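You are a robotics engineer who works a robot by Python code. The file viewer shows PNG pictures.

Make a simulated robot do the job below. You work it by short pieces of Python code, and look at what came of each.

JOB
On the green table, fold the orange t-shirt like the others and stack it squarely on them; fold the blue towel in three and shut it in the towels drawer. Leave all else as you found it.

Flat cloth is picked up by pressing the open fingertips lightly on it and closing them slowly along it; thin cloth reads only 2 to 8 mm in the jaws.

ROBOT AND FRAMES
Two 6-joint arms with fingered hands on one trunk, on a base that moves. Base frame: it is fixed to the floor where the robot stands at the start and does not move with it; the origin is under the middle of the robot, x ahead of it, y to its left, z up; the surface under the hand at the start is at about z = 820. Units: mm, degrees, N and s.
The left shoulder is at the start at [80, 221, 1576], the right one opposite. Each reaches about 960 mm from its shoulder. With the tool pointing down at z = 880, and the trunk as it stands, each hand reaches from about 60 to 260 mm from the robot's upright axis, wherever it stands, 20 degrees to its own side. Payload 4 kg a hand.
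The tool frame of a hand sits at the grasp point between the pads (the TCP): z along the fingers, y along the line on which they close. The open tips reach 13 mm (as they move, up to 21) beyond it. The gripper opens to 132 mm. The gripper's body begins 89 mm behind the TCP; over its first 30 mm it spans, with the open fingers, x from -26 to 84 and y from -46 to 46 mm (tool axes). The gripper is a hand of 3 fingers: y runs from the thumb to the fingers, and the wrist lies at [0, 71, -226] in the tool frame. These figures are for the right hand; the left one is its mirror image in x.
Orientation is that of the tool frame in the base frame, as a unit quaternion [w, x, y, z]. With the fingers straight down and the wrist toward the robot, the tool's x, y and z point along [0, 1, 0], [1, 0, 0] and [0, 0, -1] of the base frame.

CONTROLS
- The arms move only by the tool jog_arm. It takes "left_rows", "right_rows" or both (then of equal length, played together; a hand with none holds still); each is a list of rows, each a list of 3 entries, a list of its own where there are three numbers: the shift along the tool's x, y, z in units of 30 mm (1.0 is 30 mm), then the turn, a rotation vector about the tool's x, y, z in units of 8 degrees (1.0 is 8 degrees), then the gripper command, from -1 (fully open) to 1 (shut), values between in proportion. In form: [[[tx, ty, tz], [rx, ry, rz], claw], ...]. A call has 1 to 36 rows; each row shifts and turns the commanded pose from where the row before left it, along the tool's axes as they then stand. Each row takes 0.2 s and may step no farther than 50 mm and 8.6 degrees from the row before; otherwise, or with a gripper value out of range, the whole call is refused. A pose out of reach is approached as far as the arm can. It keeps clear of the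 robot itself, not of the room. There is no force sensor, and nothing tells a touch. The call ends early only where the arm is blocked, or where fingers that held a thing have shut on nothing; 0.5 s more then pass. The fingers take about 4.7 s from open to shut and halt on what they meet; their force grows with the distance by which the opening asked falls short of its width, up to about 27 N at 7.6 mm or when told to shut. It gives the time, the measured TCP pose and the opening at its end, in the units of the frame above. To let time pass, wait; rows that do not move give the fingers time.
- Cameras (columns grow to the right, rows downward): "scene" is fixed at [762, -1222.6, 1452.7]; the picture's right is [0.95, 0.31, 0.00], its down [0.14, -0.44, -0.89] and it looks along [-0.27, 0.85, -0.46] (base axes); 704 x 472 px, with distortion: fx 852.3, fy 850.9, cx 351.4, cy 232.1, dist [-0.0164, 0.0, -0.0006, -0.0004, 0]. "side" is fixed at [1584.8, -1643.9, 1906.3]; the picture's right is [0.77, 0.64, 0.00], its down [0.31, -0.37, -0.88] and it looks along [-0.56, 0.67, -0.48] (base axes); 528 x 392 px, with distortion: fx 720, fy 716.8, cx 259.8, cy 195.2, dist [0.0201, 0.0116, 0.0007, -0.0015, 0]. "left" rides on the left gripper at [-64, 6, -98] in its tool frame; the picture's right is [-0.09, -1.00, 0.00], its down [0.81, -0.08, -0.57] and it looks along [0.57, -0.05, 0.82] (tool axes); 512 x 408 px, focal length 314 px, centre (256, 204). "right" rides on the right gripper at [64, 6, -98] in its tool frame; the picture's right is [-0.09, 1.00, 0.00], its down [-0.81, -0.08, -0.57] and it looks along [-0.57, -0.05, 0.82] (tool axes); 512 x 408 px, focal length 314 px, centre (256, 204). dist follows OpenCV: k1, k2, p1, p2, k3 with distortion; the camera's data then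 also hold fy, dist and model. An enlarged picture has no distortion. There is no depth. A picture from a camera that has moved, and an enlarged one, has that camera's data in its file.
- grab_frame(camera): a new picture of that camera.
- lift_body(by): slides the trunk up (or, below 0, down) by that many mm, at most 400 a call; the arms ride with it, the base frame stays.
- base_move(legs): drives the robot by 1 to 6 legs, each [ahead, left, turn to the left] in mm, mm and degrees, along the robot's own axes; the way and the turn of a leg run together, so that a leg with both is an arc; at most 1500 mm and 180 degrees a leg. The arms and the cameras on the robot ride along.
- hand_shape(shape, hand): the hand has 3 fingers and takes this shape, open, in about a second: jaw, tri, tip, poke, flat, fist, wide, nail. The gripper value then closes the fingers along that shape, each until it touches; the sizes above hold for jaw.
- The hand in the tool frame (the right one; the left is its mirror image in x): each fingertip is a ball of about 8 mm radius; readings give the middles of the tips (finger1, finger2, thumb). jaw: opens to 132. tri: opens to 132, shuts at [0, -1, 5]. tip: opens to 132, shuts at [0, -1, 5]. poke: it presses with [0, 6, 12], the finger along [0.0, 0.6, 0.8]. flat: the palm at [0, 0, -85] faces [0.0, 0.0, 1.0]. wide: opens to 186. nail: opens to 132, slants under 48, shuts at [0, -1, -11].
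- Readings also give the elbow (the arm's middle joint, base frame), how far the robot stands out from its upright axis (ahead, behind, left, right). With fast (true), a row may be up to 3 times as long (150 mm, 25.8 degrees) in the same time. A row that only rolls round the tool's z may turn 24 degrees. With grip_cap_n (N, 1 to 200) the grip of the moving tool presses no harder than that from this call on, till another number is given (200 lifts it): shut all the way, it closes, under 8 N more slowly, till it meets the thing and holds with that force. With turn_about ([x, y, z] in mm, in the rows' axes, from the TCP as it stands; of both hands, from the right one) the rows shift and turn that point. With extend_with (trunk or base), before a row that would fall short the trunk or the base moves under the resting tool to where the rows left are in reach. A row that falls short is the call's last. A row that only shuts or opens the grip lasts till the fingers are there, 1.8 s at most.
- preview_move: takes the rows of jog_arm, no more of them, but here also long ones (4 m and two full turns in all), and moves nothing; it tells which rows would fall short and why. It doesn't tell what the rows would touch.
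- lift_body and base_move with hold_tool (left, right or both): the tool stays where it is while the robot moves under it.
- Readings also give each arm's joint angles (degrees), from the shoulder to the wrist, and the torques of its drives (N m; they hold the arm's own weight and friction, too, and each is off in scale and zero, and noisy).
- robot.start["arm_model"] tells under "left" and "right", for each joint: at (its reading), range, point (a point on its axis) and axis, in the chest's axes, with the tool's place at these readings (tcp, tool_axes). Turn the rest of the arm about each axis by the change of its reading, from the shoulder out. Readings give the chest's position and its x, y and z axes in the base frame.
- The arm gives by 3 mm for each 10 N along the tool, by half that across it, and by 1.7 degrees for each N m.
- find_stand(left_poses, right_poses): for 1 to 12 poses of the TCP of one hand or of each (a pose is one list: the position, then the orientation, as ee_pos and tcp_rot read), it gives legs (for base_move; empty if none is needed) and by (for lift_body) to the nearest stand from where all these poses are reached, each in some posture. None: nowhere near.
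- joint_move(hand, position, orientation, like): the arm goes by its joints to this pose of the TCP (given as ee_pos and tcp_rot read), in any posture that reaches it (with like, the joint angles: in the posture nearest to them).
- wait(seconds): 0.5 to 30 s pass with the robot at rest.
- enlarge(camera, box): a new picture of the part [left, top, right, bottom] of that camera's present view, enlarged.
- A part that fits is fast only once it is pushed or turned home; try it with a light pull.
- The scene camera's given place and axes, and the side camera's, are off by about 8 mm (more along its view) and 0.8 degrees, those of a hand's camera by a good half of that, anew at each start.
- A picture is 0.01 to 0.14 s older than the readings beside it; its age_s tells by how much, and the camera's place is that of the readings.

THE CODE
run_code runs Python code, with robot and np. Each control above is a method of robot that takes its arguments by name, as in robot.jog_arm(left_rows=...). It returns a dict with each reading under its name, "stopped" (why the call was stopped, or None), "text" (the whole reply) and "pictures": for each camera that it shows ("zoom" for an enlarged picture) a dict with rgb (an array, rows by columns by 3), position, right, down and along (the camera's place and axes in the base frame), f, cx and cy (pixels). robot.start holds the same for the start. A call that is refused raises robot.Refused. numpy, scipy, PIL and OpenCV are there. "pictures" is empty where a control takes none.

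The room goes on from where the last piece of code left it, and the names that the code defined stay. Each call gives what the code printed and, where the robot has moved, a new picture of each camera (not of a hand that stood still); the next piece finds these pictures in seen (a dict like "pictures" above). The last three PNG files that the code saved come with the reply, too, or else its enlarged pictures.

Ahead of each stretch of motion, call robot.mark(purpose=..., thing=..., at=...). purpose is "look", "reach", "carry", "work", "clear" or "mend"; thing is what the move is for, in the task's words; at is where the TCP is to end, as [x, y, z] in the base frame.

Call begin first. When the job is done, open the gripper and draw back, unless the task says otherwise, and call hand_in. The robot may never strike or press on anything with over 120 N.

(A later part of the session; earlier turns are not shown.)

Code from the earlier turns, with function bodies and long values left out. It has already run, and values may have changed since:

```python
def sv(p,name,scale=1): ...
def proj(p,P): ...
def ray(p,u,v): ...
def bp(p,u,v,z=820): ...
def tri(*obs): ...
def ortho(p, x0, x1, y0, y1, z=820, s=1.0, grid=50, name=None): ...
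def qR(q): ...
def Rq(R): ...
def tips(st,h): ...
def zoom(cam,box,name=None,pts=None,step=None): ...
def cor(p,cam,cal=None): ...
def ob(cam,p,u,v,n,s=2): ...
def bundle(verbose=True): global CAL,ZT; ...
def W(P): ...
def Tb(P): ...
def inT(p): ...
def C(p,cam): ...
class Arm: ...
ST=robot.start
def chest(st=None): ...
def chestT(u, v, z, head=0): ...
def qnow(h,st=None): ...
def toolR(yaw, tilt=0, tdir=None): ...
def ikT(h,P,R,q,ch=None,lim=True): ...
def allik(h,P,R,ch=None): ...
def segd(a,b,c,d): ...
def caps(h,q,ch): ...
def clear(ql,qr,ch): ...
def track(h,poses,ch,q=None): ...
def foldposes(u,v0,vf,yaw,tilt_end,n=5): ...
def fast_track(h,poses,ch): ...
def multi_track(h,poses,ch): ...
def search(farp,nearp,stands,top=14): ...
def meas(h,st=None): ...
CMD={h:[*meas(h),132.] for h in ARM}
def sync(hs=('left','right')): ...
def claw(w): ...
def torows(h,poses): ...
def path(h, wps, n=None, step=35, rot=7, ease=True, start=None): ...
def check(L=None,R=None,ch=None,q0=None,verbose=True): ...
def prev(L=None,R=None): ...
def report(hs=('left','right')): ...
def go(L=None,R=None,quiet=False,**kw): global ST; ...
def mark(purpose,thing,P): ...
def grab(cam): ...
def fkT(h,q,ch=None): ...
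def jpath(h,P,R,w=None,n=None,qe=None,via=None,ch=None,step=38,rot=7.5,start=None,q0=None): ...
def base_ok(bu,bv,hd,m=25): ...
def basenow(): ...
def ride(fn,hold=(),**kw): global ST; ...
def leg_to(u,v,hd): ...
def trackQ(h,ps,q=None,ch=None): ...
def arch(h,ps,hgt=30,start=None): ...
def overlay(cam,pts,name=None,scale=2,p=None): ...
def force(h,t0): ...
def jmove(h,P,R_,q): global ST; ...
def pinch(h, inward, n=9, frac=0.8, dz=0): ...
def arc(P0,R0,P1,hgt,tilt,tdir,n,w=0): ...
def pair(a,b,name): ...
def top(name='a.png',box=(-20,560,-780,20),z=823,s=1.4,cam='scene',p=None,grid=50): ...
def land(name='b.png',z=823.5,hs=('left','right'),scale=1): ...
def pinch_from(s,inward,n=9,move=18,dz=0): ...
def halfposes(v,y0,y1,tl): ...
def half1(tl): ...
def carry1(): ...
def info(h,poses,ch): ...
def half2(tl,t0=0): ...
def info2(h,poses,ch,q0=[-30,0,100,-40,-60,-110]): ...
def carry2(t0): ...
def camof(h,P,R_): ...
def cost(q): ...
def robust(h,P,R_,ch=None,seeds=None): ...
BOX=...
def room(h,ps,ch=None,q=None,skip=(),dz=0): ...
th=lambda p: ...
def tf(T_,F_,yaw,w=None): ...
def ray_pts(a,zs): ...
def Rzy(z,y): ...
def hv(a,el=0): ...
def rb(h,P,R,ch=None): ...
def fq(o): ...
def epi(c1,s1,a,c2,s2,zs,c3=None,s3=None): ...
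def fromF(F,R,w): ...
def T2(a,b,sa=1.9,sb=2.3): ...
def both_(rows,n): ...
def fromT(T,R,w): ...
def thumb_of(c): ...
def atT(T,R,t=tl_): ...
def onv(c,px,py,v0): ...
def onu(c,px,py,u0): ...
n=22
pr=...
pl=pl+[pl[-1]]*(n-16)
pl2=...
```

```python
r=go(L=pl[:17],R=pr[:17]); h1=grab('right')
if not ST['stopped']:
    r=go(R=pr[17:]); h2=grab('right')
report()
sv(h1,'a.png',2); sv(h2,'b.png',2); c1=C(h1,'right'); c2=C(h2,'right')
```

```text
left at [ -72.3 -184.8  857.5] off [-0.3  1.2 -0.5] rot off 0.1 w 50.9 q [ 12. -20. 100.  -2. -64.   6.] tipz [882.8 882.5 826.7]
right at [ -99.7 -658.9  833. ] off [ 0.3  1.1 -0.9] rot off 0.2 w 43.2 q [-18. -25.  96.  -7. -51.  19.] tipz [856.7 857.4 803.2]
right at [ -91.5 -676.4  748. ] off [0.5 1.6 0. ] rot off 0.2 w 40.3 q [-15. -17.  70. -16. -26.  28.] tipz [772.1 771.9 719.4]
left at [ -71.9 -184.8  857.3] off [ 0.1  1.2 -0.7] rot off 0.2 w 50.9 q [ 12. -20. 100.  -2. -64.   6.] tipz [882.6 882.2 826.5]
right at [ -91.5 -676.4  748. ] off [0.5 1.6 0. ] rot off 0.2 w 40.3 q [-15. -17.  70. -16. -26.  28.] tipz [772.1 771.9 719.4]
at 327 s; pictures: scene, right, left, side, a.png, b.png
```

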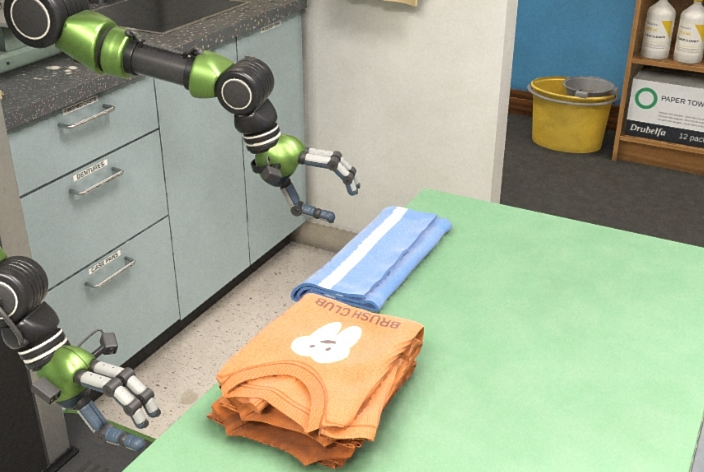

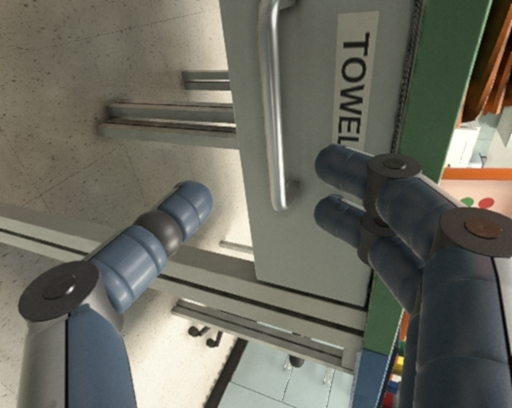

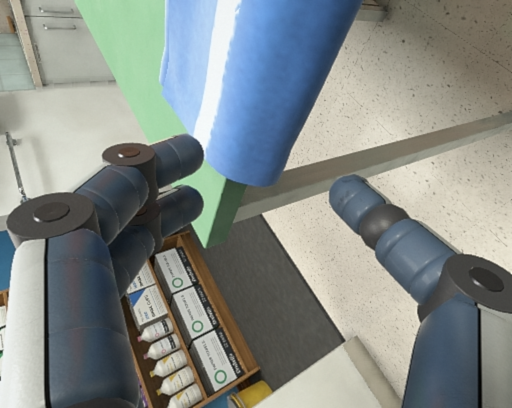

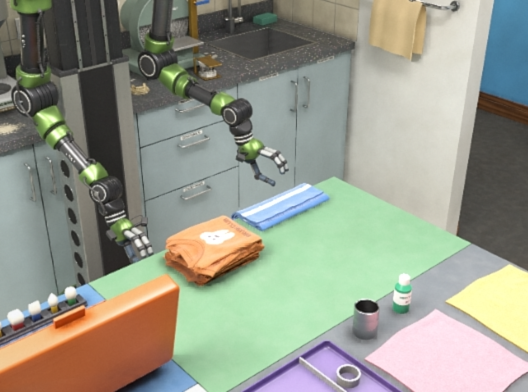

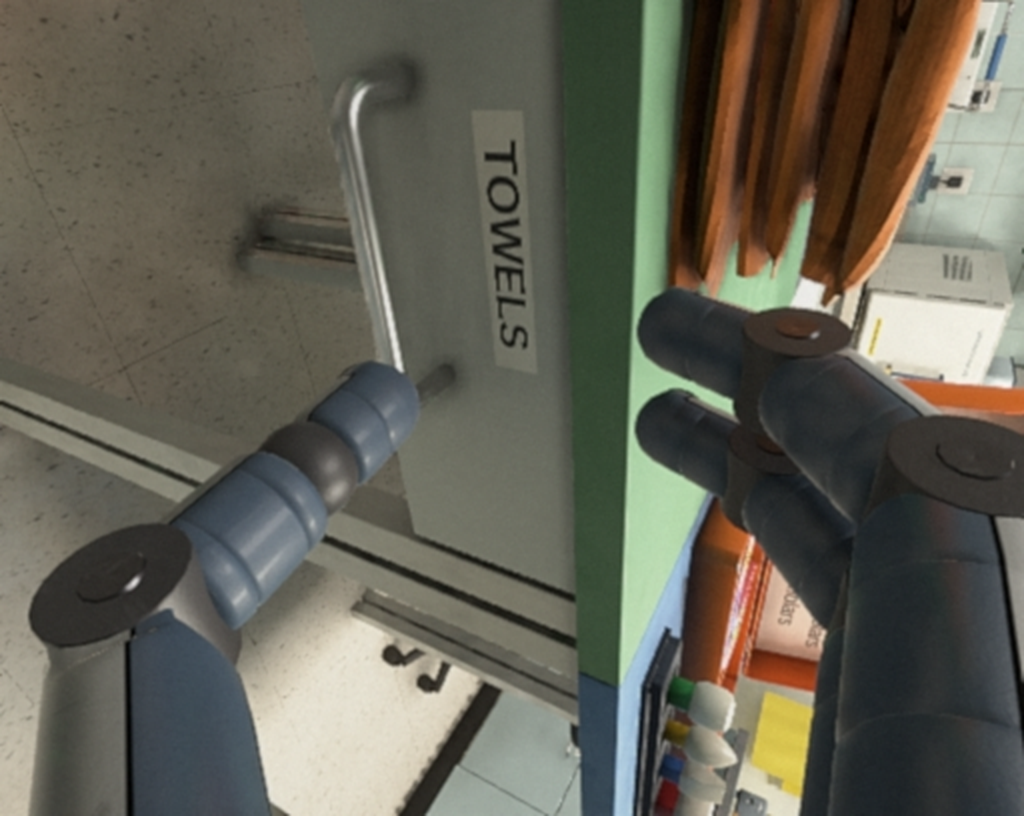

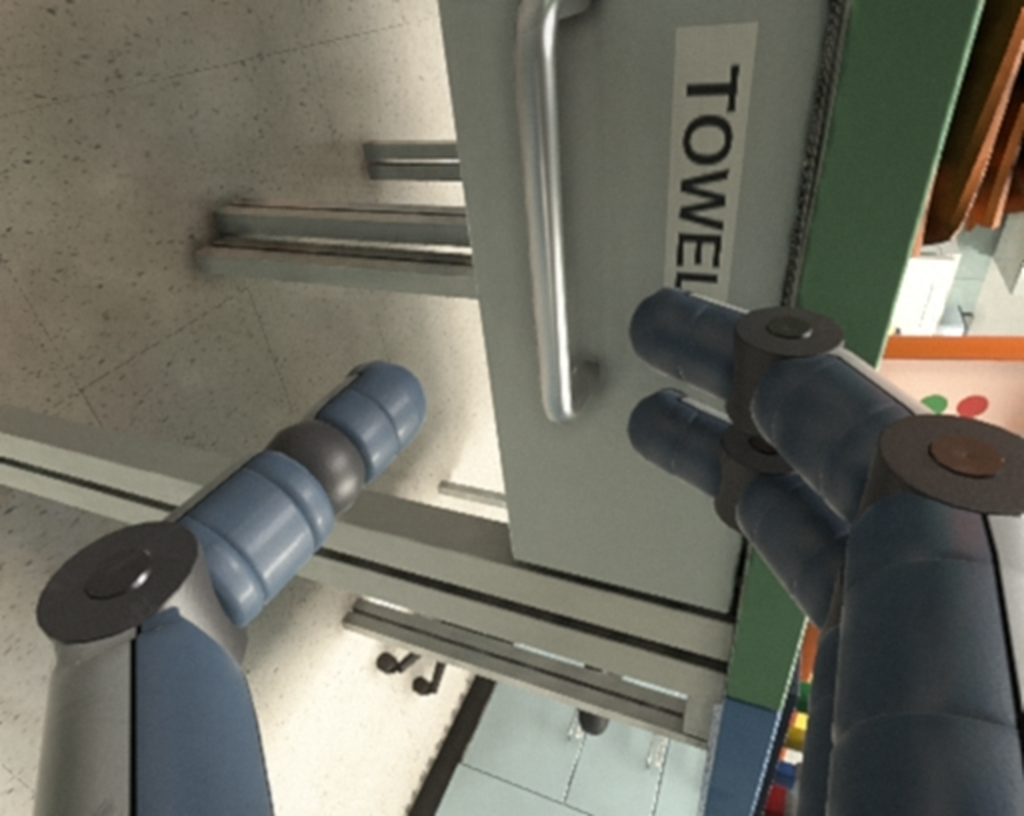

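```python
def T3(a,b):
    p,e=tri((c1,a[0]/2,a[1]/2),(c2,b[0]/2,b[1]/2)); return np.round(p,1),e
print('label TL-top',T3((523,111),(758,23)),'label TL-bot',T3((471,111),(676,28)))
print('front corner bottom right',T3((414,532),(513,559)))
print('post right base',T3((447,375),(590,373)))
def plane(c,a,b):
    o=np.array(c['position'],float); p=bp(c,a[0]/2,a[1]/2,600)-o; q=bp(c,b[0]/2,b[1]/2,600)-o
    n_=np.cross(p,q); n_/=np.linalg.norm(n_); return n_,n_@o
def line_at(A,B,v0):
    M=np.array([A[0],B[0],[0,1,0]]); return np.linalg.solve(M,[A[1],B[1],v0])
A=plane(c1,(349,150),(389,350)); B=plane(c2,(536,80),(557,360))
print('bar',[np.round(line_at(A,B,v0),1) for v0 in (-640,-680,-720)])
A=plane(c1,(639+3,5),(620,680)); B=plane(c2,(978,5),(782,705)); print('table top edge',[np.round(line_at(A,B,v0),1) for v0 in (-640,-800)])
A=plane(c1,(561,5),(581,675)); B=plane(c2,(853,5),(728,697)); print('table low edge',[np.round(line_at(A,B,v0),1) for v0 in (-640,-800)])
print('bar ends',np.round(onu(c2,563/2,410/2,-15)),np.round(onu(c1,350/2,100/2,-15)))
print('front top right',np.round(onu(c2,730/2,612/2,20)), 'front bottom',np.round(onu(c2,442/2,5/2,20)))
for a,b in [((517,80),(558,80)),((540,360),(573,360))]:
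    print('dia',np.linalg.norm(onu(c2,a[0]/2,a[1]/2,-15)-onu(c2,b[0]/2,b[1]/2,-15)))
```

```text
label TL-top (array([  10.6, -623.9,  776.8]), [0.1, 0.1]) label TL-bot (array([  10.4, -623.8,  756.7]), [0.0, 0.0])
front corner bottom right (array([  10.2, -851.6,  687.6]), [0.7, 0.7])
post right base (array([   7.8, -732.7,  731.6]), [0.1, 0.1])
bar [array([ -24.1, -640. ,  730.1]), array([ -25.1, -680. ,  731. ]), array([ -26. , -720. ,  731.8])]
table top edge [array([  -2.1, -640. ,  820.9]), array([  -1.3, -800. ,  821. ])]
table low edge [array([  -0.9, -640. ,  797.3]), array([   0.3, -800. ,  797.8])]
bar ends [ -15. -734.  729.] [ -15. -617.  726.]
front top right [  20. -864.  793.] front bottom [  20. -614.  684.]
dia 11.152464098115072
dia 11.734952975096494
at 327 s; pictures: none, as the robot has not moved
```

```python
def atbar(du,tl,w,yaw=0):
    R=toolR(yaw,tl); return (np.array([-25+du,-678,731.])+3*R[:,2],R,w)
a=path('right',[(np.array([-60,-678,736.]),toolR(0,68),30),atbar(0,68,28)],n=7)
a+= [atbar(0,68,w) for w in (22,16,10,5,0,0)]
b=path('right',[atbar(-120,63,0),atbar(-270,52,0)],n=20,start=a[-1])
check(None,a+b); prev(None,a+b)
```

```text
right n 33 err 0.1 margin 31 max dq [9. 2. 3. 2. 2. 9.] end [-67. -35.  84. -15. -45.  78.]
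clear 315 at row 5
every row is in reach
right fingertips at the last pose, as now bent (base frame): [[83.0, -489.0, 747.0], [79.0, -513.0, 747.0], [46.0, -495.0, 703.0]]
at 327 s; pictures: scene, side
```

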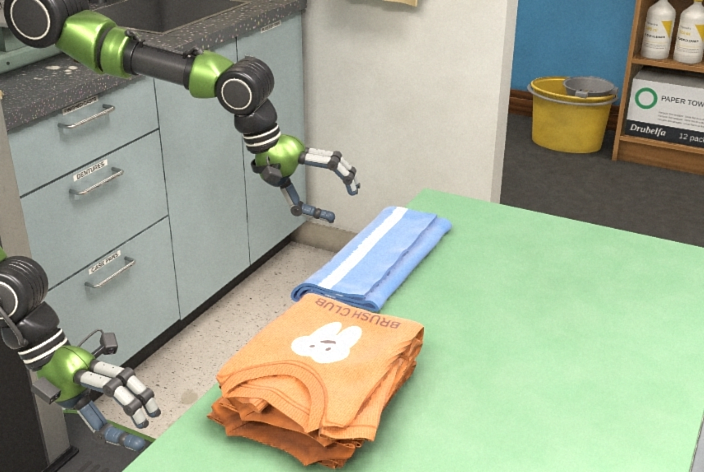

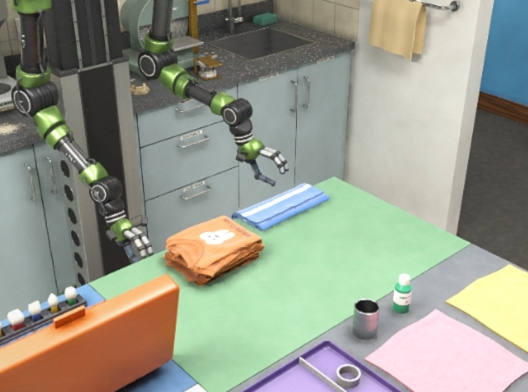

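```python
mark('reach','towels drawer',a[-1][0])
r=go(R=a); print(ST['right_fingertips'])
mark('work','towels drawer',atbar(-250,54,0)[0])
if not ST['stopped']:
    r=go(R=path('right',[atbar(-60,66,0)],n=8))
report(); print(ST['right_fingertips'],ST['right_joint torques'])
```

```text
right at [ -20.4 -676.9  727.4] off [ 1.8  1.1 -2.5] rot off 0.1 w 11.2 q [-11.  -5.  55. -13. -23.  22.] tipz [733.2 733.2 717.7]
[[12.7, 8.0, 4.2], [-11.8, 7.4, 2.8], [0.0, -9.7, 1.9]]
right at [ -80.3 -677.3  725.8] off [ 2.   0.7 -4. ] rot off 0.2 w 4.2 q [-14. -13.  64. -15. -26.  26.] tipz [725.5 725.3 718.6]
left at [ -71.2 -185.1  857. ] off [ 0.8  0.9 -1. ] rot off 0.2 w 50.9 q [ 12. -20. 100.  -2. -64.   6.] tipz [882.3 882.  826.2]
right at [ -80.3 -677.3  725.8] off [ 2.   0.7 -4. ] rot off 0.2 w 4.2 q [-14. -13.  64. -15. -26.  26.] tipz [725.5 725.3 718.6]
[[11.6, 0.2, 1.1], [-11.7, -0.1, 1.2], [-0.7, -7.3, 1.2]] [-0.02, 3.57, -0.44, 11.37, -0.5, 2.51, -0.01]
at 333 s; pictures: scene, right, side
```

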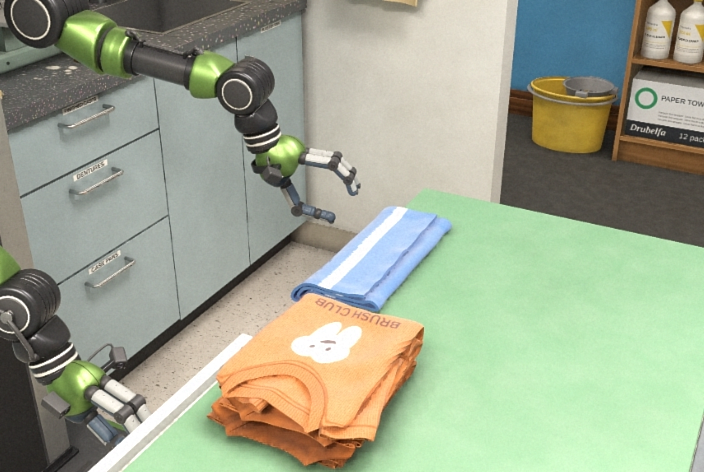

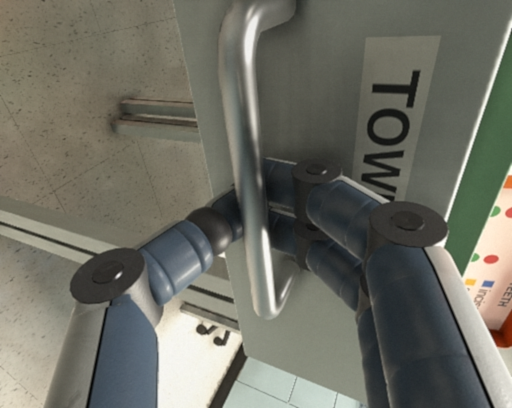

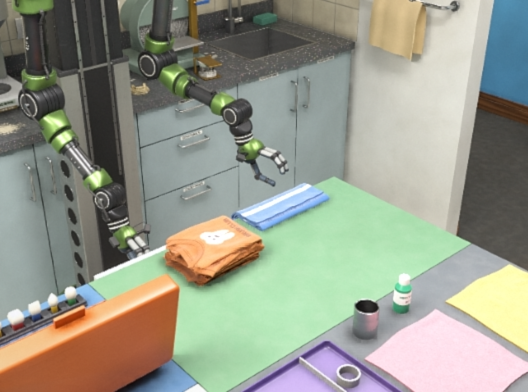

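```python
def atbar(du,tl,w,yaw=0):
    R=toolR(yaw,tl); return (np.array([-25+du,-678,728.])+3*R[:,2],R,w)
p=path('right',[atbar(-130,63,0),atbar(-200,59,0)],n=12)
r=go(R=p)
report(); print(ST['right_fingertips'],ST['right_joint torques'])
za=zoom('scene',[0,250,330,472]); sv(za,'a.png',1.6)
zb=zoom('side',[20,190,240,330]); sv(zb,'b.png',2)
```

```text
right at [-219.8 -676.8  723.7] off [ 2.7  1.2 -2.8] rot off 0.3 w 0.6 q [-36. -29.  77. -20. -34.  51.] tipz [723.3 723.  718.2]
left at [ -71.6 -185.2  857.2] off [ 0.4  0.8 -0.8] rot off 0.2 w 50.9 q [ 12. -20. 100.  -2. -64.   6.] tipz [882.5 882.2 826.4]
right at [-219.8 -676.8  723.7] off [ 2.7  1.2 -2.8] rot off 0.3 w 0.6 q [-36. -29.  77. -20. -34.  51.] tipz [723.3 723.  718.2]
[[11.6, 0.2, 1.1], [-11.7, -0.1, 1.2], [0.2, -5.8, 1.1]] [0.04, -4.08, -0.47, 9.36, -0.64, 1.33, -0.06]
at 336 s; pictures: scene, right, side, a.png, b.png
```

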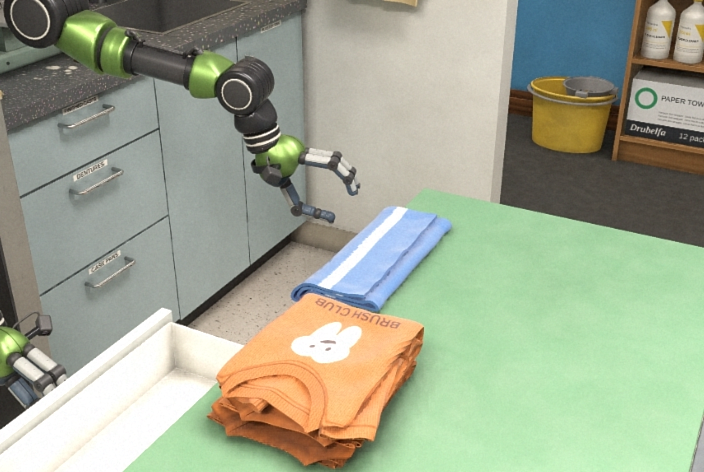

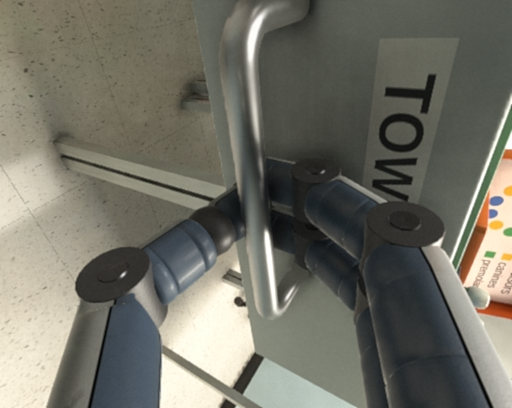

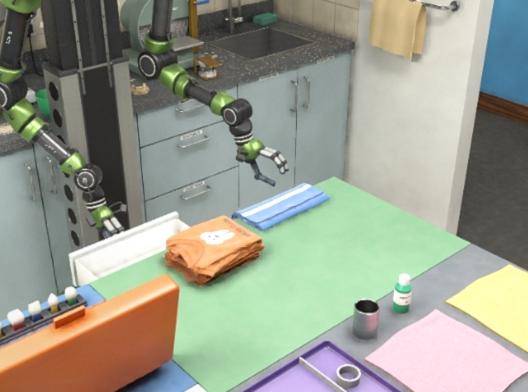

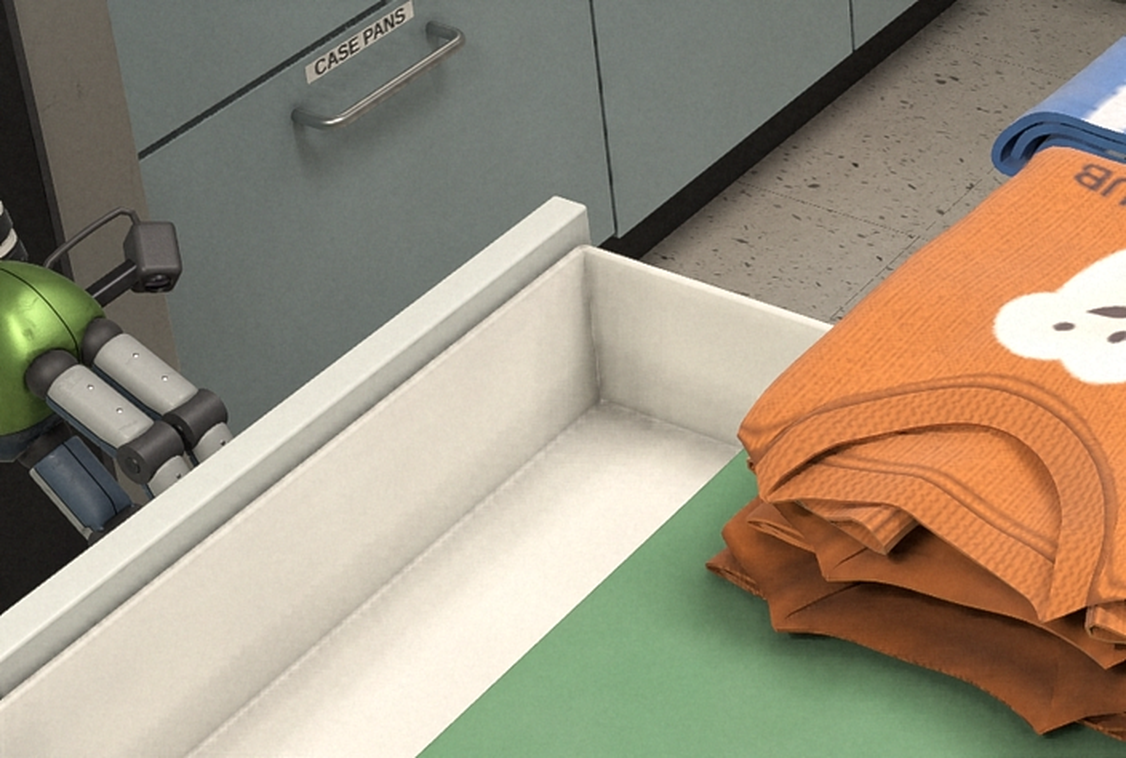

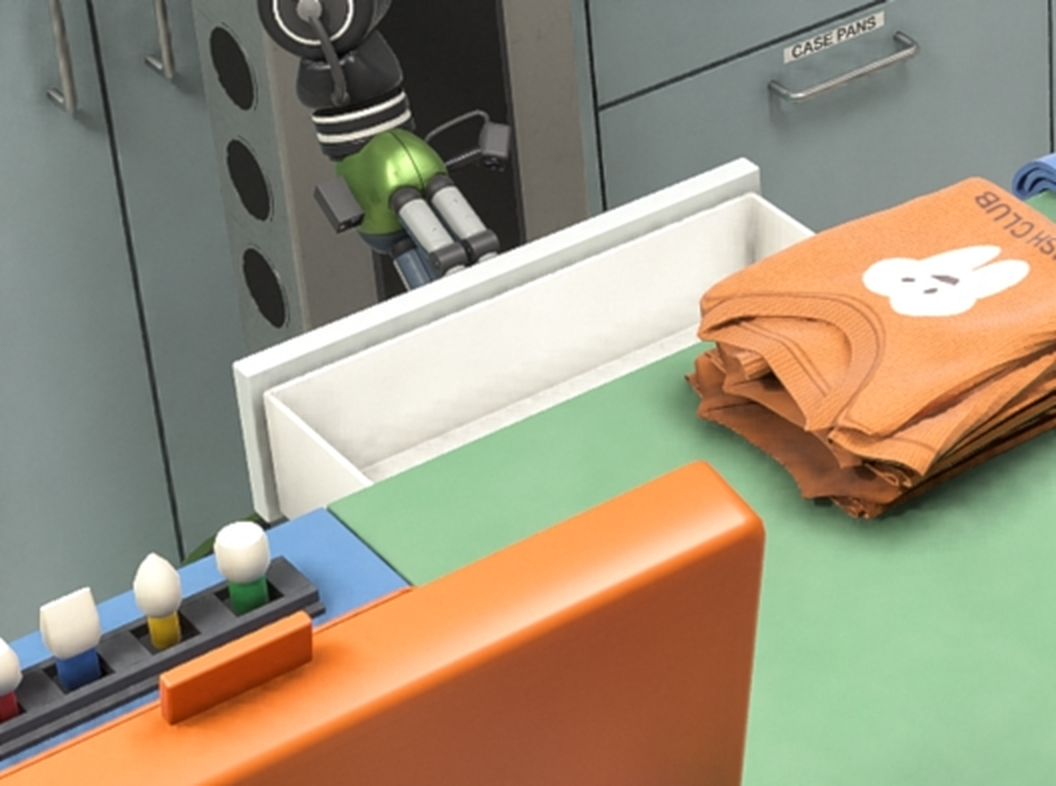

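```python
ca=C(za,'scene'); cb=C(zb,'side')
p_in=T2((585,249),(752,197),1.6,2.0); print('inner top left',p_in)
p_f=T2((556,197),(744,158),1.6,2.0); print('front outer top left',p_f)
u_in=p_in[0][0]
print('floor corner',np.round(onu(ca,601/1.6,400/1.6,u_in)),np.round(onv(ca,601/1.6,400/1.6,p_in[0][1])),'floor line',np.round(onu(ca,190/1.6,756/1.6,u_in)),np.round(onu(cb,365/2,468/2,u_in)))
print('inner top right',np.round(bp(cb,274/2,394/2,p_in[0][2])),np.round(bp(cb,372/2,482/2,p_in[0][2])),'left wall',np.round(bp(ca,828/1.6,330/1.6,p_in[0][2])))
print('front right',np.round(bp(cb,233/2,364/2,p_f[0][2])),np.round(bp(cb,248/2,375/2,p_f[0][2])))
print('floor seen to',np.round(bp(ca,420/1.6,755/1.6,700)),np.round(bp(ca,740/1.6,452/1.6,700)))
```

```text
inner top left (array([-179., -499.,  773.]), [0.4, 0.4])
front outer top left (array([-201., -489.,  788.]), [0.1, 0.1])
floor corner [-179. -500.  696.] [-180. -499.  694.] floor line [-179. -744.  696.] [-179. -786.  698.]
inner top right [-180. -835.  773.] [ -67. -837.  773.] left wall [ -55. -500.  773.]
front right [-203. -848.  788.] [-187. -847.  788.]
floor seen to [-100. -707.  700.] [-101. -507.  700.]
at 336 s; pictures: none, as the robot has not moved
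```

```python
r=go(R=path('right',[atbar(-230,57,0)],n=4))
off=meas('right')[0]-CMD['right'][0]; print(off)
if off[0]<6 and not ST['stopped']:
    r=go(R=path('right',[atbar(-260,55,0)],n=4))
report(); print(ST['right_fingertips'],ST['right_joint torques'])
za=zoom('scene',[0,250,330,472]); sv(za,'a.png',1.6)
zb=zoom('side',[20,190,240,330]); sv(zb,'b.png',2)
```

```text
right at [-249.6 -676.9  723.5] off [ 2.9  1.1 -2.9] rot off 0.3 w 0.6 q [-49. -32.  79. -22. -38.  65.] tipz [723.1 722.8 718. ]
[ 2.92  1.09 -2.87]
right at [-279.9 -676.8  723.1] off [ 2.6  1.2 -3.2] rot off 0.3 w 0.6 q [-70. -33.  81. -21. -44.  85.] tipz [722.6 722.3 717.7]
left at [ -71.6 -185.1  857.2] off [ 0.4  0.9 -0.8] rot off 0.2 w 50.9 q [ 12. -20. 100.  -2. -64.   6.] tipz [882.5 882.2 826.4]
right at [-279.9 -676.8  723.1] off [ 2.6  1.2 -3.2] rot off 0.3 w 0.6 q [-70. -33.  81. -21. -44.  85.] tipz [722.6 722.3 717.7]
[[11.6, 0.2, 1.1], [-11.7, -0.1, 1.2], [0.2, -5.8, 1.1]] [0.31, -7.43, -0.43, 7.91, -0.93, -0.34, 0.03]
at 339 s; pictures: scene, right, side, a.png, b.png
```

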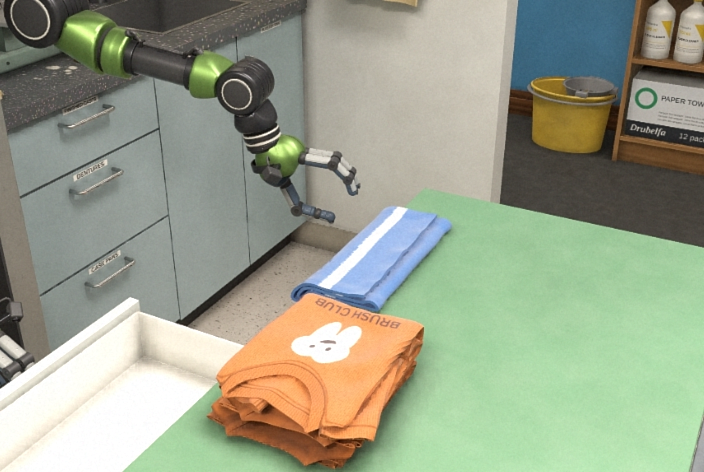

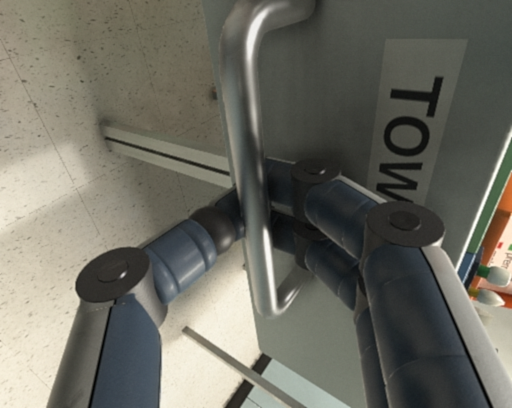

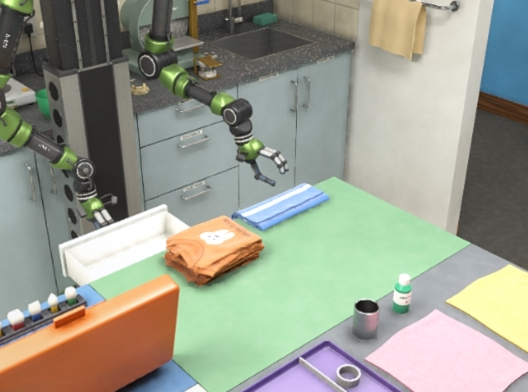

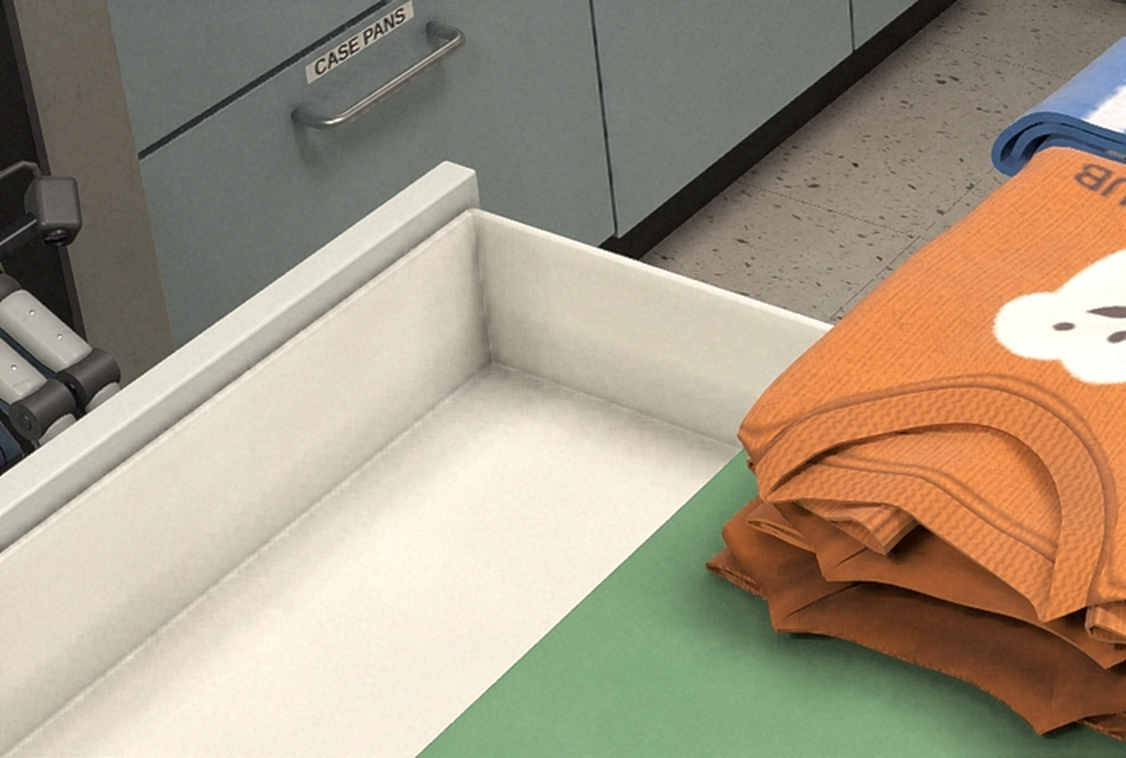

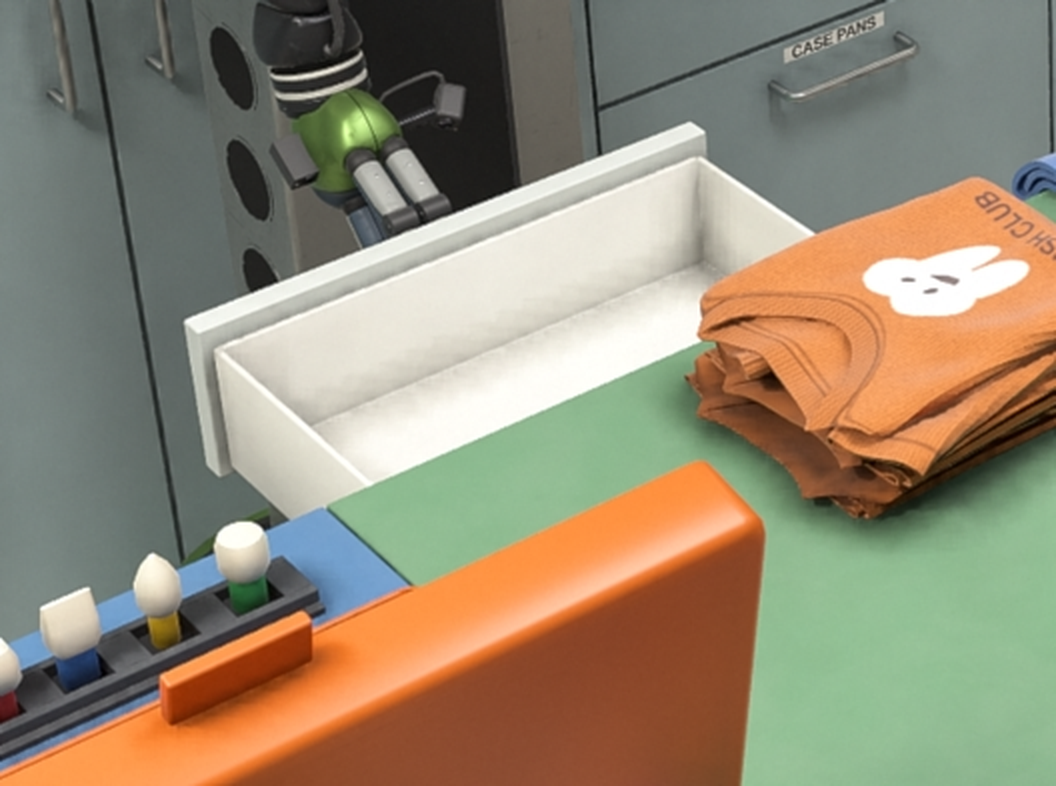

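```python
BOX['dfront']=([-262,-850,686],[-246,-488,789]); BOX['dleft']=([-246,-500,690],[10,-494,774]); BOX['dright']=([-246,-841,690],[10,-835,774]); BOX['dfloor']=([-246,-841,688],[300,-494,696]); BOX['dinner']=([-246,-841,690],[-239,-494,774]); BOX['dbar']=([-303,-740,720],[-291,-612,733])
BOX['table']=([0,-1500,797],[1200,0,821])
P0,R0,w0=CMD['right']; P0=np.array([-280.5,-678,724.])
a=[(P0+np.array([-2.2*i,0,0.2*i]),R0,6*i) for i in range(1,6)]
wp=[(np.array([-312,-678,742.]),toolR(0,48),34),(np.array([-322,-672,790.]),toolR(2,38),40),(np.array([-295,-640,862.]),toolR(8,36),46),(np.array([-190,-500,885.]),toolR(18,44),52),(np.array([-82,-366,852.]),toolR(20,58),52)]
b=path('right',wp,n=26,start=a[-1])
pr=a+b
check(None,pr); print(room('right',pr)); prev(None,pr)
```

```text
right n 31 err 0.2 margin 22 max dq [10.  3.  7.  6.  6. 15.] end [-54.   1.  79. -11. -65.  38.]
clear 27 at row 31
right room {'dfront': (-1, 0), 'dfloor': (26, 0), 'dinner': (15, 0), 'dbar': (-30, 0)}
-30
every row is in reach
right fingertips at the last pose, as now bent (base frame): [[319.0, -213.0, 850.0], [323.0, -237.0, 850.0], [319.0, -225.0, 846.0]]
at 339 s; pictures: scene, side
```

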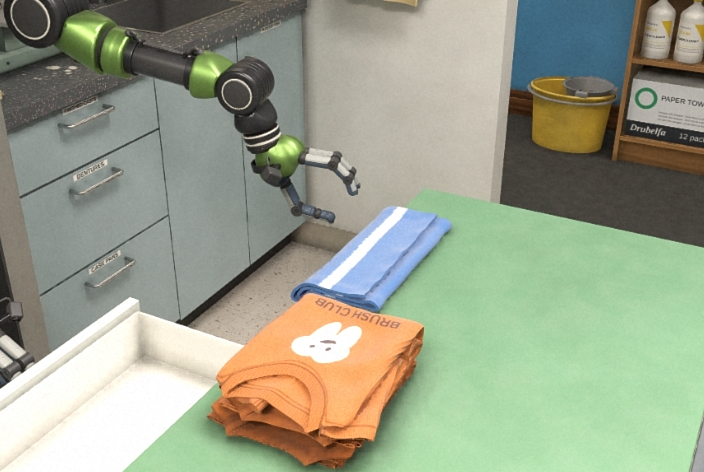

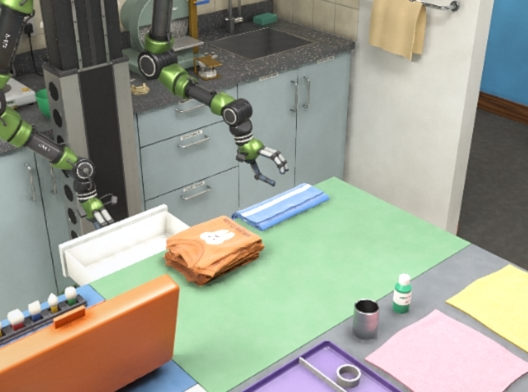

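```python
def tipsof(c):
    P,R,w=c; s=(w+17)/2
    return P-R[:,1]*s+R[:,2]*4, P+R[:,1]*s+R[:,2]*5, P-R[:,1]*(36+w*0.3)-R[:,2]*33, P+R[:,1]*(40+w*0.3)-R[:,2]*42
for i,c in enumerate(pr[:22]):
    t,f,tk,fk=tipsof(c)
    bar=np.array([-297,726.])
    print(i,np.round(c[0]),'thumb',np.round(t[[0,2]]),'d bar %.0f'%np.linalg.norm(t[[0,2]]-bar),'fing',np.round(f[[0,2]]),'d bar %.0f'%np.linalg.norm(f[[0,2]]-bar),'knuckles',np.round(tk[[0,2]]),np.round(fk[[0,2]]))
pl=[tuple(CMD['left'])]*(len(pr)-6)+path('left',[(np.array([-70,-168,852.]),toolR(16,56),52)],n=6)
check(pl,pr); prev(pl,pr)
```

```text
0 [-283. -678.  724.] thumb [-286.  712.] d bar 17 fing [-272.  731.] d bar 25 knuckles [-331.  712.] [-293.  783.]
1 [-285. -678.  724.] thumb [-290.  710.] d bar 17 fing [-272.  733.] d bar 26 knuckles [-335.  711.] [-294.  784.]
2 [-287. -678.  725.] thumb [-294.  708.] d bar 18 fing [-273.  736.] d bar 26 knuckles [-338.  710.] [-295.  786.]
3 [-289. -678.  725.] thumb [-298.  706.] d bar 20 fing [-273.  739.] d bar 27 knuckles [-341.  708.] [-297.  788.]
4 [-292. -678.  725.] thumb [-302.  703.] d bar 23 fing [-274.  741.] d bar 28 knuckles [-344.  707.] [-298.  789.]
5 [-298. -678.  728.] thumb [-310.  707.] d bar 23 fing [-280.  745.] d bar 25 knuckles [-352.  712.] [-302.  793.]
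6 [-310. -678.  738.] thumb [-323.  717.] d bar 28 fing [-289.  754.] d bar 29 knuckles [-365.  725.] [-309.  803.]
7 [-316. -677.  754.] thumb [-332.  732.] d bar 36 fing [-294.  769.] d bar 43 knuckles [-373.  744.] [-310.  819.]
8 [-321. -675.  775.] thumb [-339.  754.] d bar 50 fing [-297.  789.] d bar 63 knuckles [-378.  769.] [-310.  841.]
9 [-322. -671.  796.] thumb [-342.  775.] d bar 66 fing [-296.  809.] d bar 83 knuckles [-380.  792.] [-306.  861.]
10 [-318. -665.  818.] thumb [-339.  796.] d bar 82 fing [-291.  831.] d bar 106 knuckles [-376.  814.] [-301.  883.]
11 [-310. -657.  839.] thumb [-332.  818.] d bar 98 fing [-283.  853.] d bar 128 knuckles [-369.  836.] [-293.  905.]
12 [-301. -647.  856.] thumb [-323.  834.] d bar 111 fing [-273.  870.] d bar 146 knuckles [-360.  853.] [-283.  921.]
13 [-292. -636.  864.] thumb [-315.  842.] d bar 117 fing [-264.  878.] d bar 156 knuckles [-351.  861.] [-274.  929.]
14 [-282. -624.  868.] thumb [-305.  846.] d bar 120 fing [-254.  884.] d bar 164 knuckles [-341.  864.] [-265.  935.]
15 [-271. -608.  873.] thumb [-293.  850.] d bar 124 fing [-243.  889.] d bar 172 knuckles [-330.  868.] [-254.  939.]
16 [-258. -592.  876.] thumb [-281.  853.] d bar 128 fing [-230.  893.] d bar 180 knuckles [-317.  870.] [-243.  943.]
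17 [-245. -574.  879.] thumb [-267.  855.] d bar 132 fing [-217.  897.] d bar 189 knuckles [-303.  872.] [-231.  947.]
18 [-231. -555.  882.] thumb [-253.  857.] d bar 138 fing [-204.  900.] d bar 197 knuckles [-289.  873.] [-218.  950.]
19 [-217. -536.  884.] thumb [-239.  858.] d bar 144 fing [-190.  902.] d bar 206 knuckles [-275.  874.] [-205.  952.]
20 [-204. -518.  885.] thumb [-225.  858.] d bar 151 fing [-177.  904.] d bar 215 knuckles [-261.  874.] [-192.  953.]
21 [-191. -501.  885.] thumb [-212.  858.] d bar 157 fing [-164.  905.] d bar 223 knuckles [-248.  873.] [-180.  954.]
left n 31 err 0.1 margin 46 max dq [1. 0. 0. 0. 0. 2.] end [ 17. -19.  98.   0. -63.  -1.]
right n 31 err 0.2 margin 22 max dq [10.  3.  7.  6.  6. 15.] end [-54.   1.  79. -11. -65.  38.]
clear 43 at row 31
every row is in reach
left fingertips at the last pose, as now bent (base frame): [[388.0, -42.0, 876.0], [386.0, -18.0, 876.0], [348.0, -34.0, 820.0]]
right fingertips at the last pose, as now bent (base frame): [[319.0, -213.0, 850.0], [323.0, -237.0, 850.0], [319.0, -225.0, 846.0]]
at 339 s; pictures: scene, side
```

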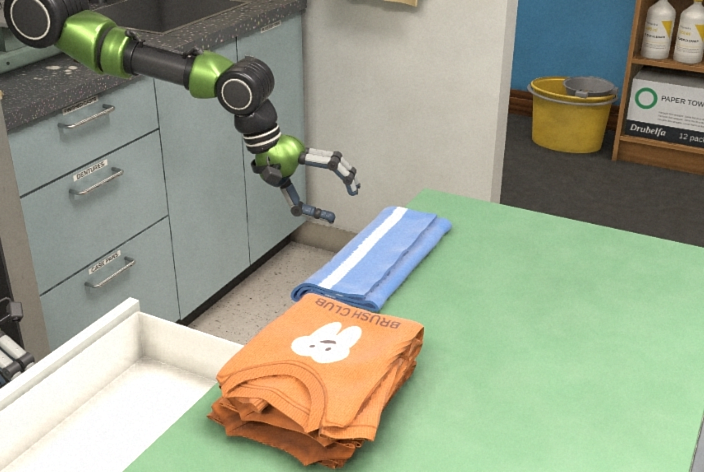

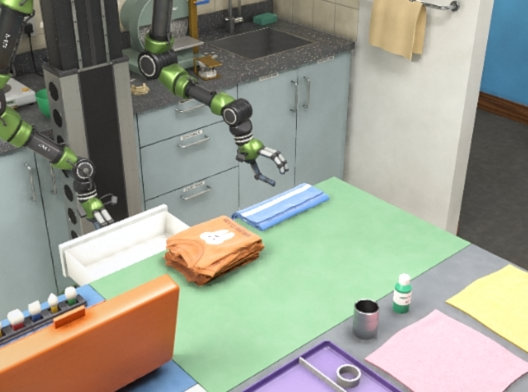

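```python
mark('clear','towels drawer',[-322,-671,796])
r=go(R=pr[:5]+[pr[4]]+pr[5:10])
if not ST['stopped']:
    mark('reach','blue towel',[-15,-365,822])
    r=go(L=pl[10:],R=pr[10:])
report()
za=zoom('scene',[260,180,500,330]); sv(za,'a.png',1.6)
zl=grab('left'); zr=grab('right'); sv(zl,'b.png',1.8); sv(zr,'c.png',1.8)
ca=C(za,'scene'); cl=C(zl,'left'); cr=C(zr,'right')
```

```text
right at [-321.8 -669.5  795.2] off [-0.1  1.3 -0.4] rot off 0.4 w 40.3 q [-52. -43. 106.   2. -65.  48.] tipz [808.7 808.5 773.7]
left at [ -69.6 -166.5  851. ] off [ 0.4  1.5 -1. ] rot off 0.1 w 50.9 q [ 18. -19.  98.   0. -63.  -2.] tipz [876.3 875.9 820.2]
right at [ -81.6 -363.9  850.8] off [ 0.4  2.1 -1.2] rot off 0.3 w 51.5 q [-55.   1.  79. -11. -65.  38.] tipz [876.  876.9 819.1]
left at [ -69.6 -166.5  851. ] off [ 0.4  1.5 -1. ] rot off 0.1 w 50.9 q [ 18. -19.  98.   0. -63.  -2.] tipz [876.3 875.9 820.2]
right at [ -81.6 -363.9  850.8] off [ 0.4  2.1 -1.2] rot off 0.3 w 51.5 q [-55.   1.  79. -11. -65.  38.] tipz [876.  876.9 819.1]
at 347 s; pictures: scene, right, left, side, a.png, b.png, c.png
```

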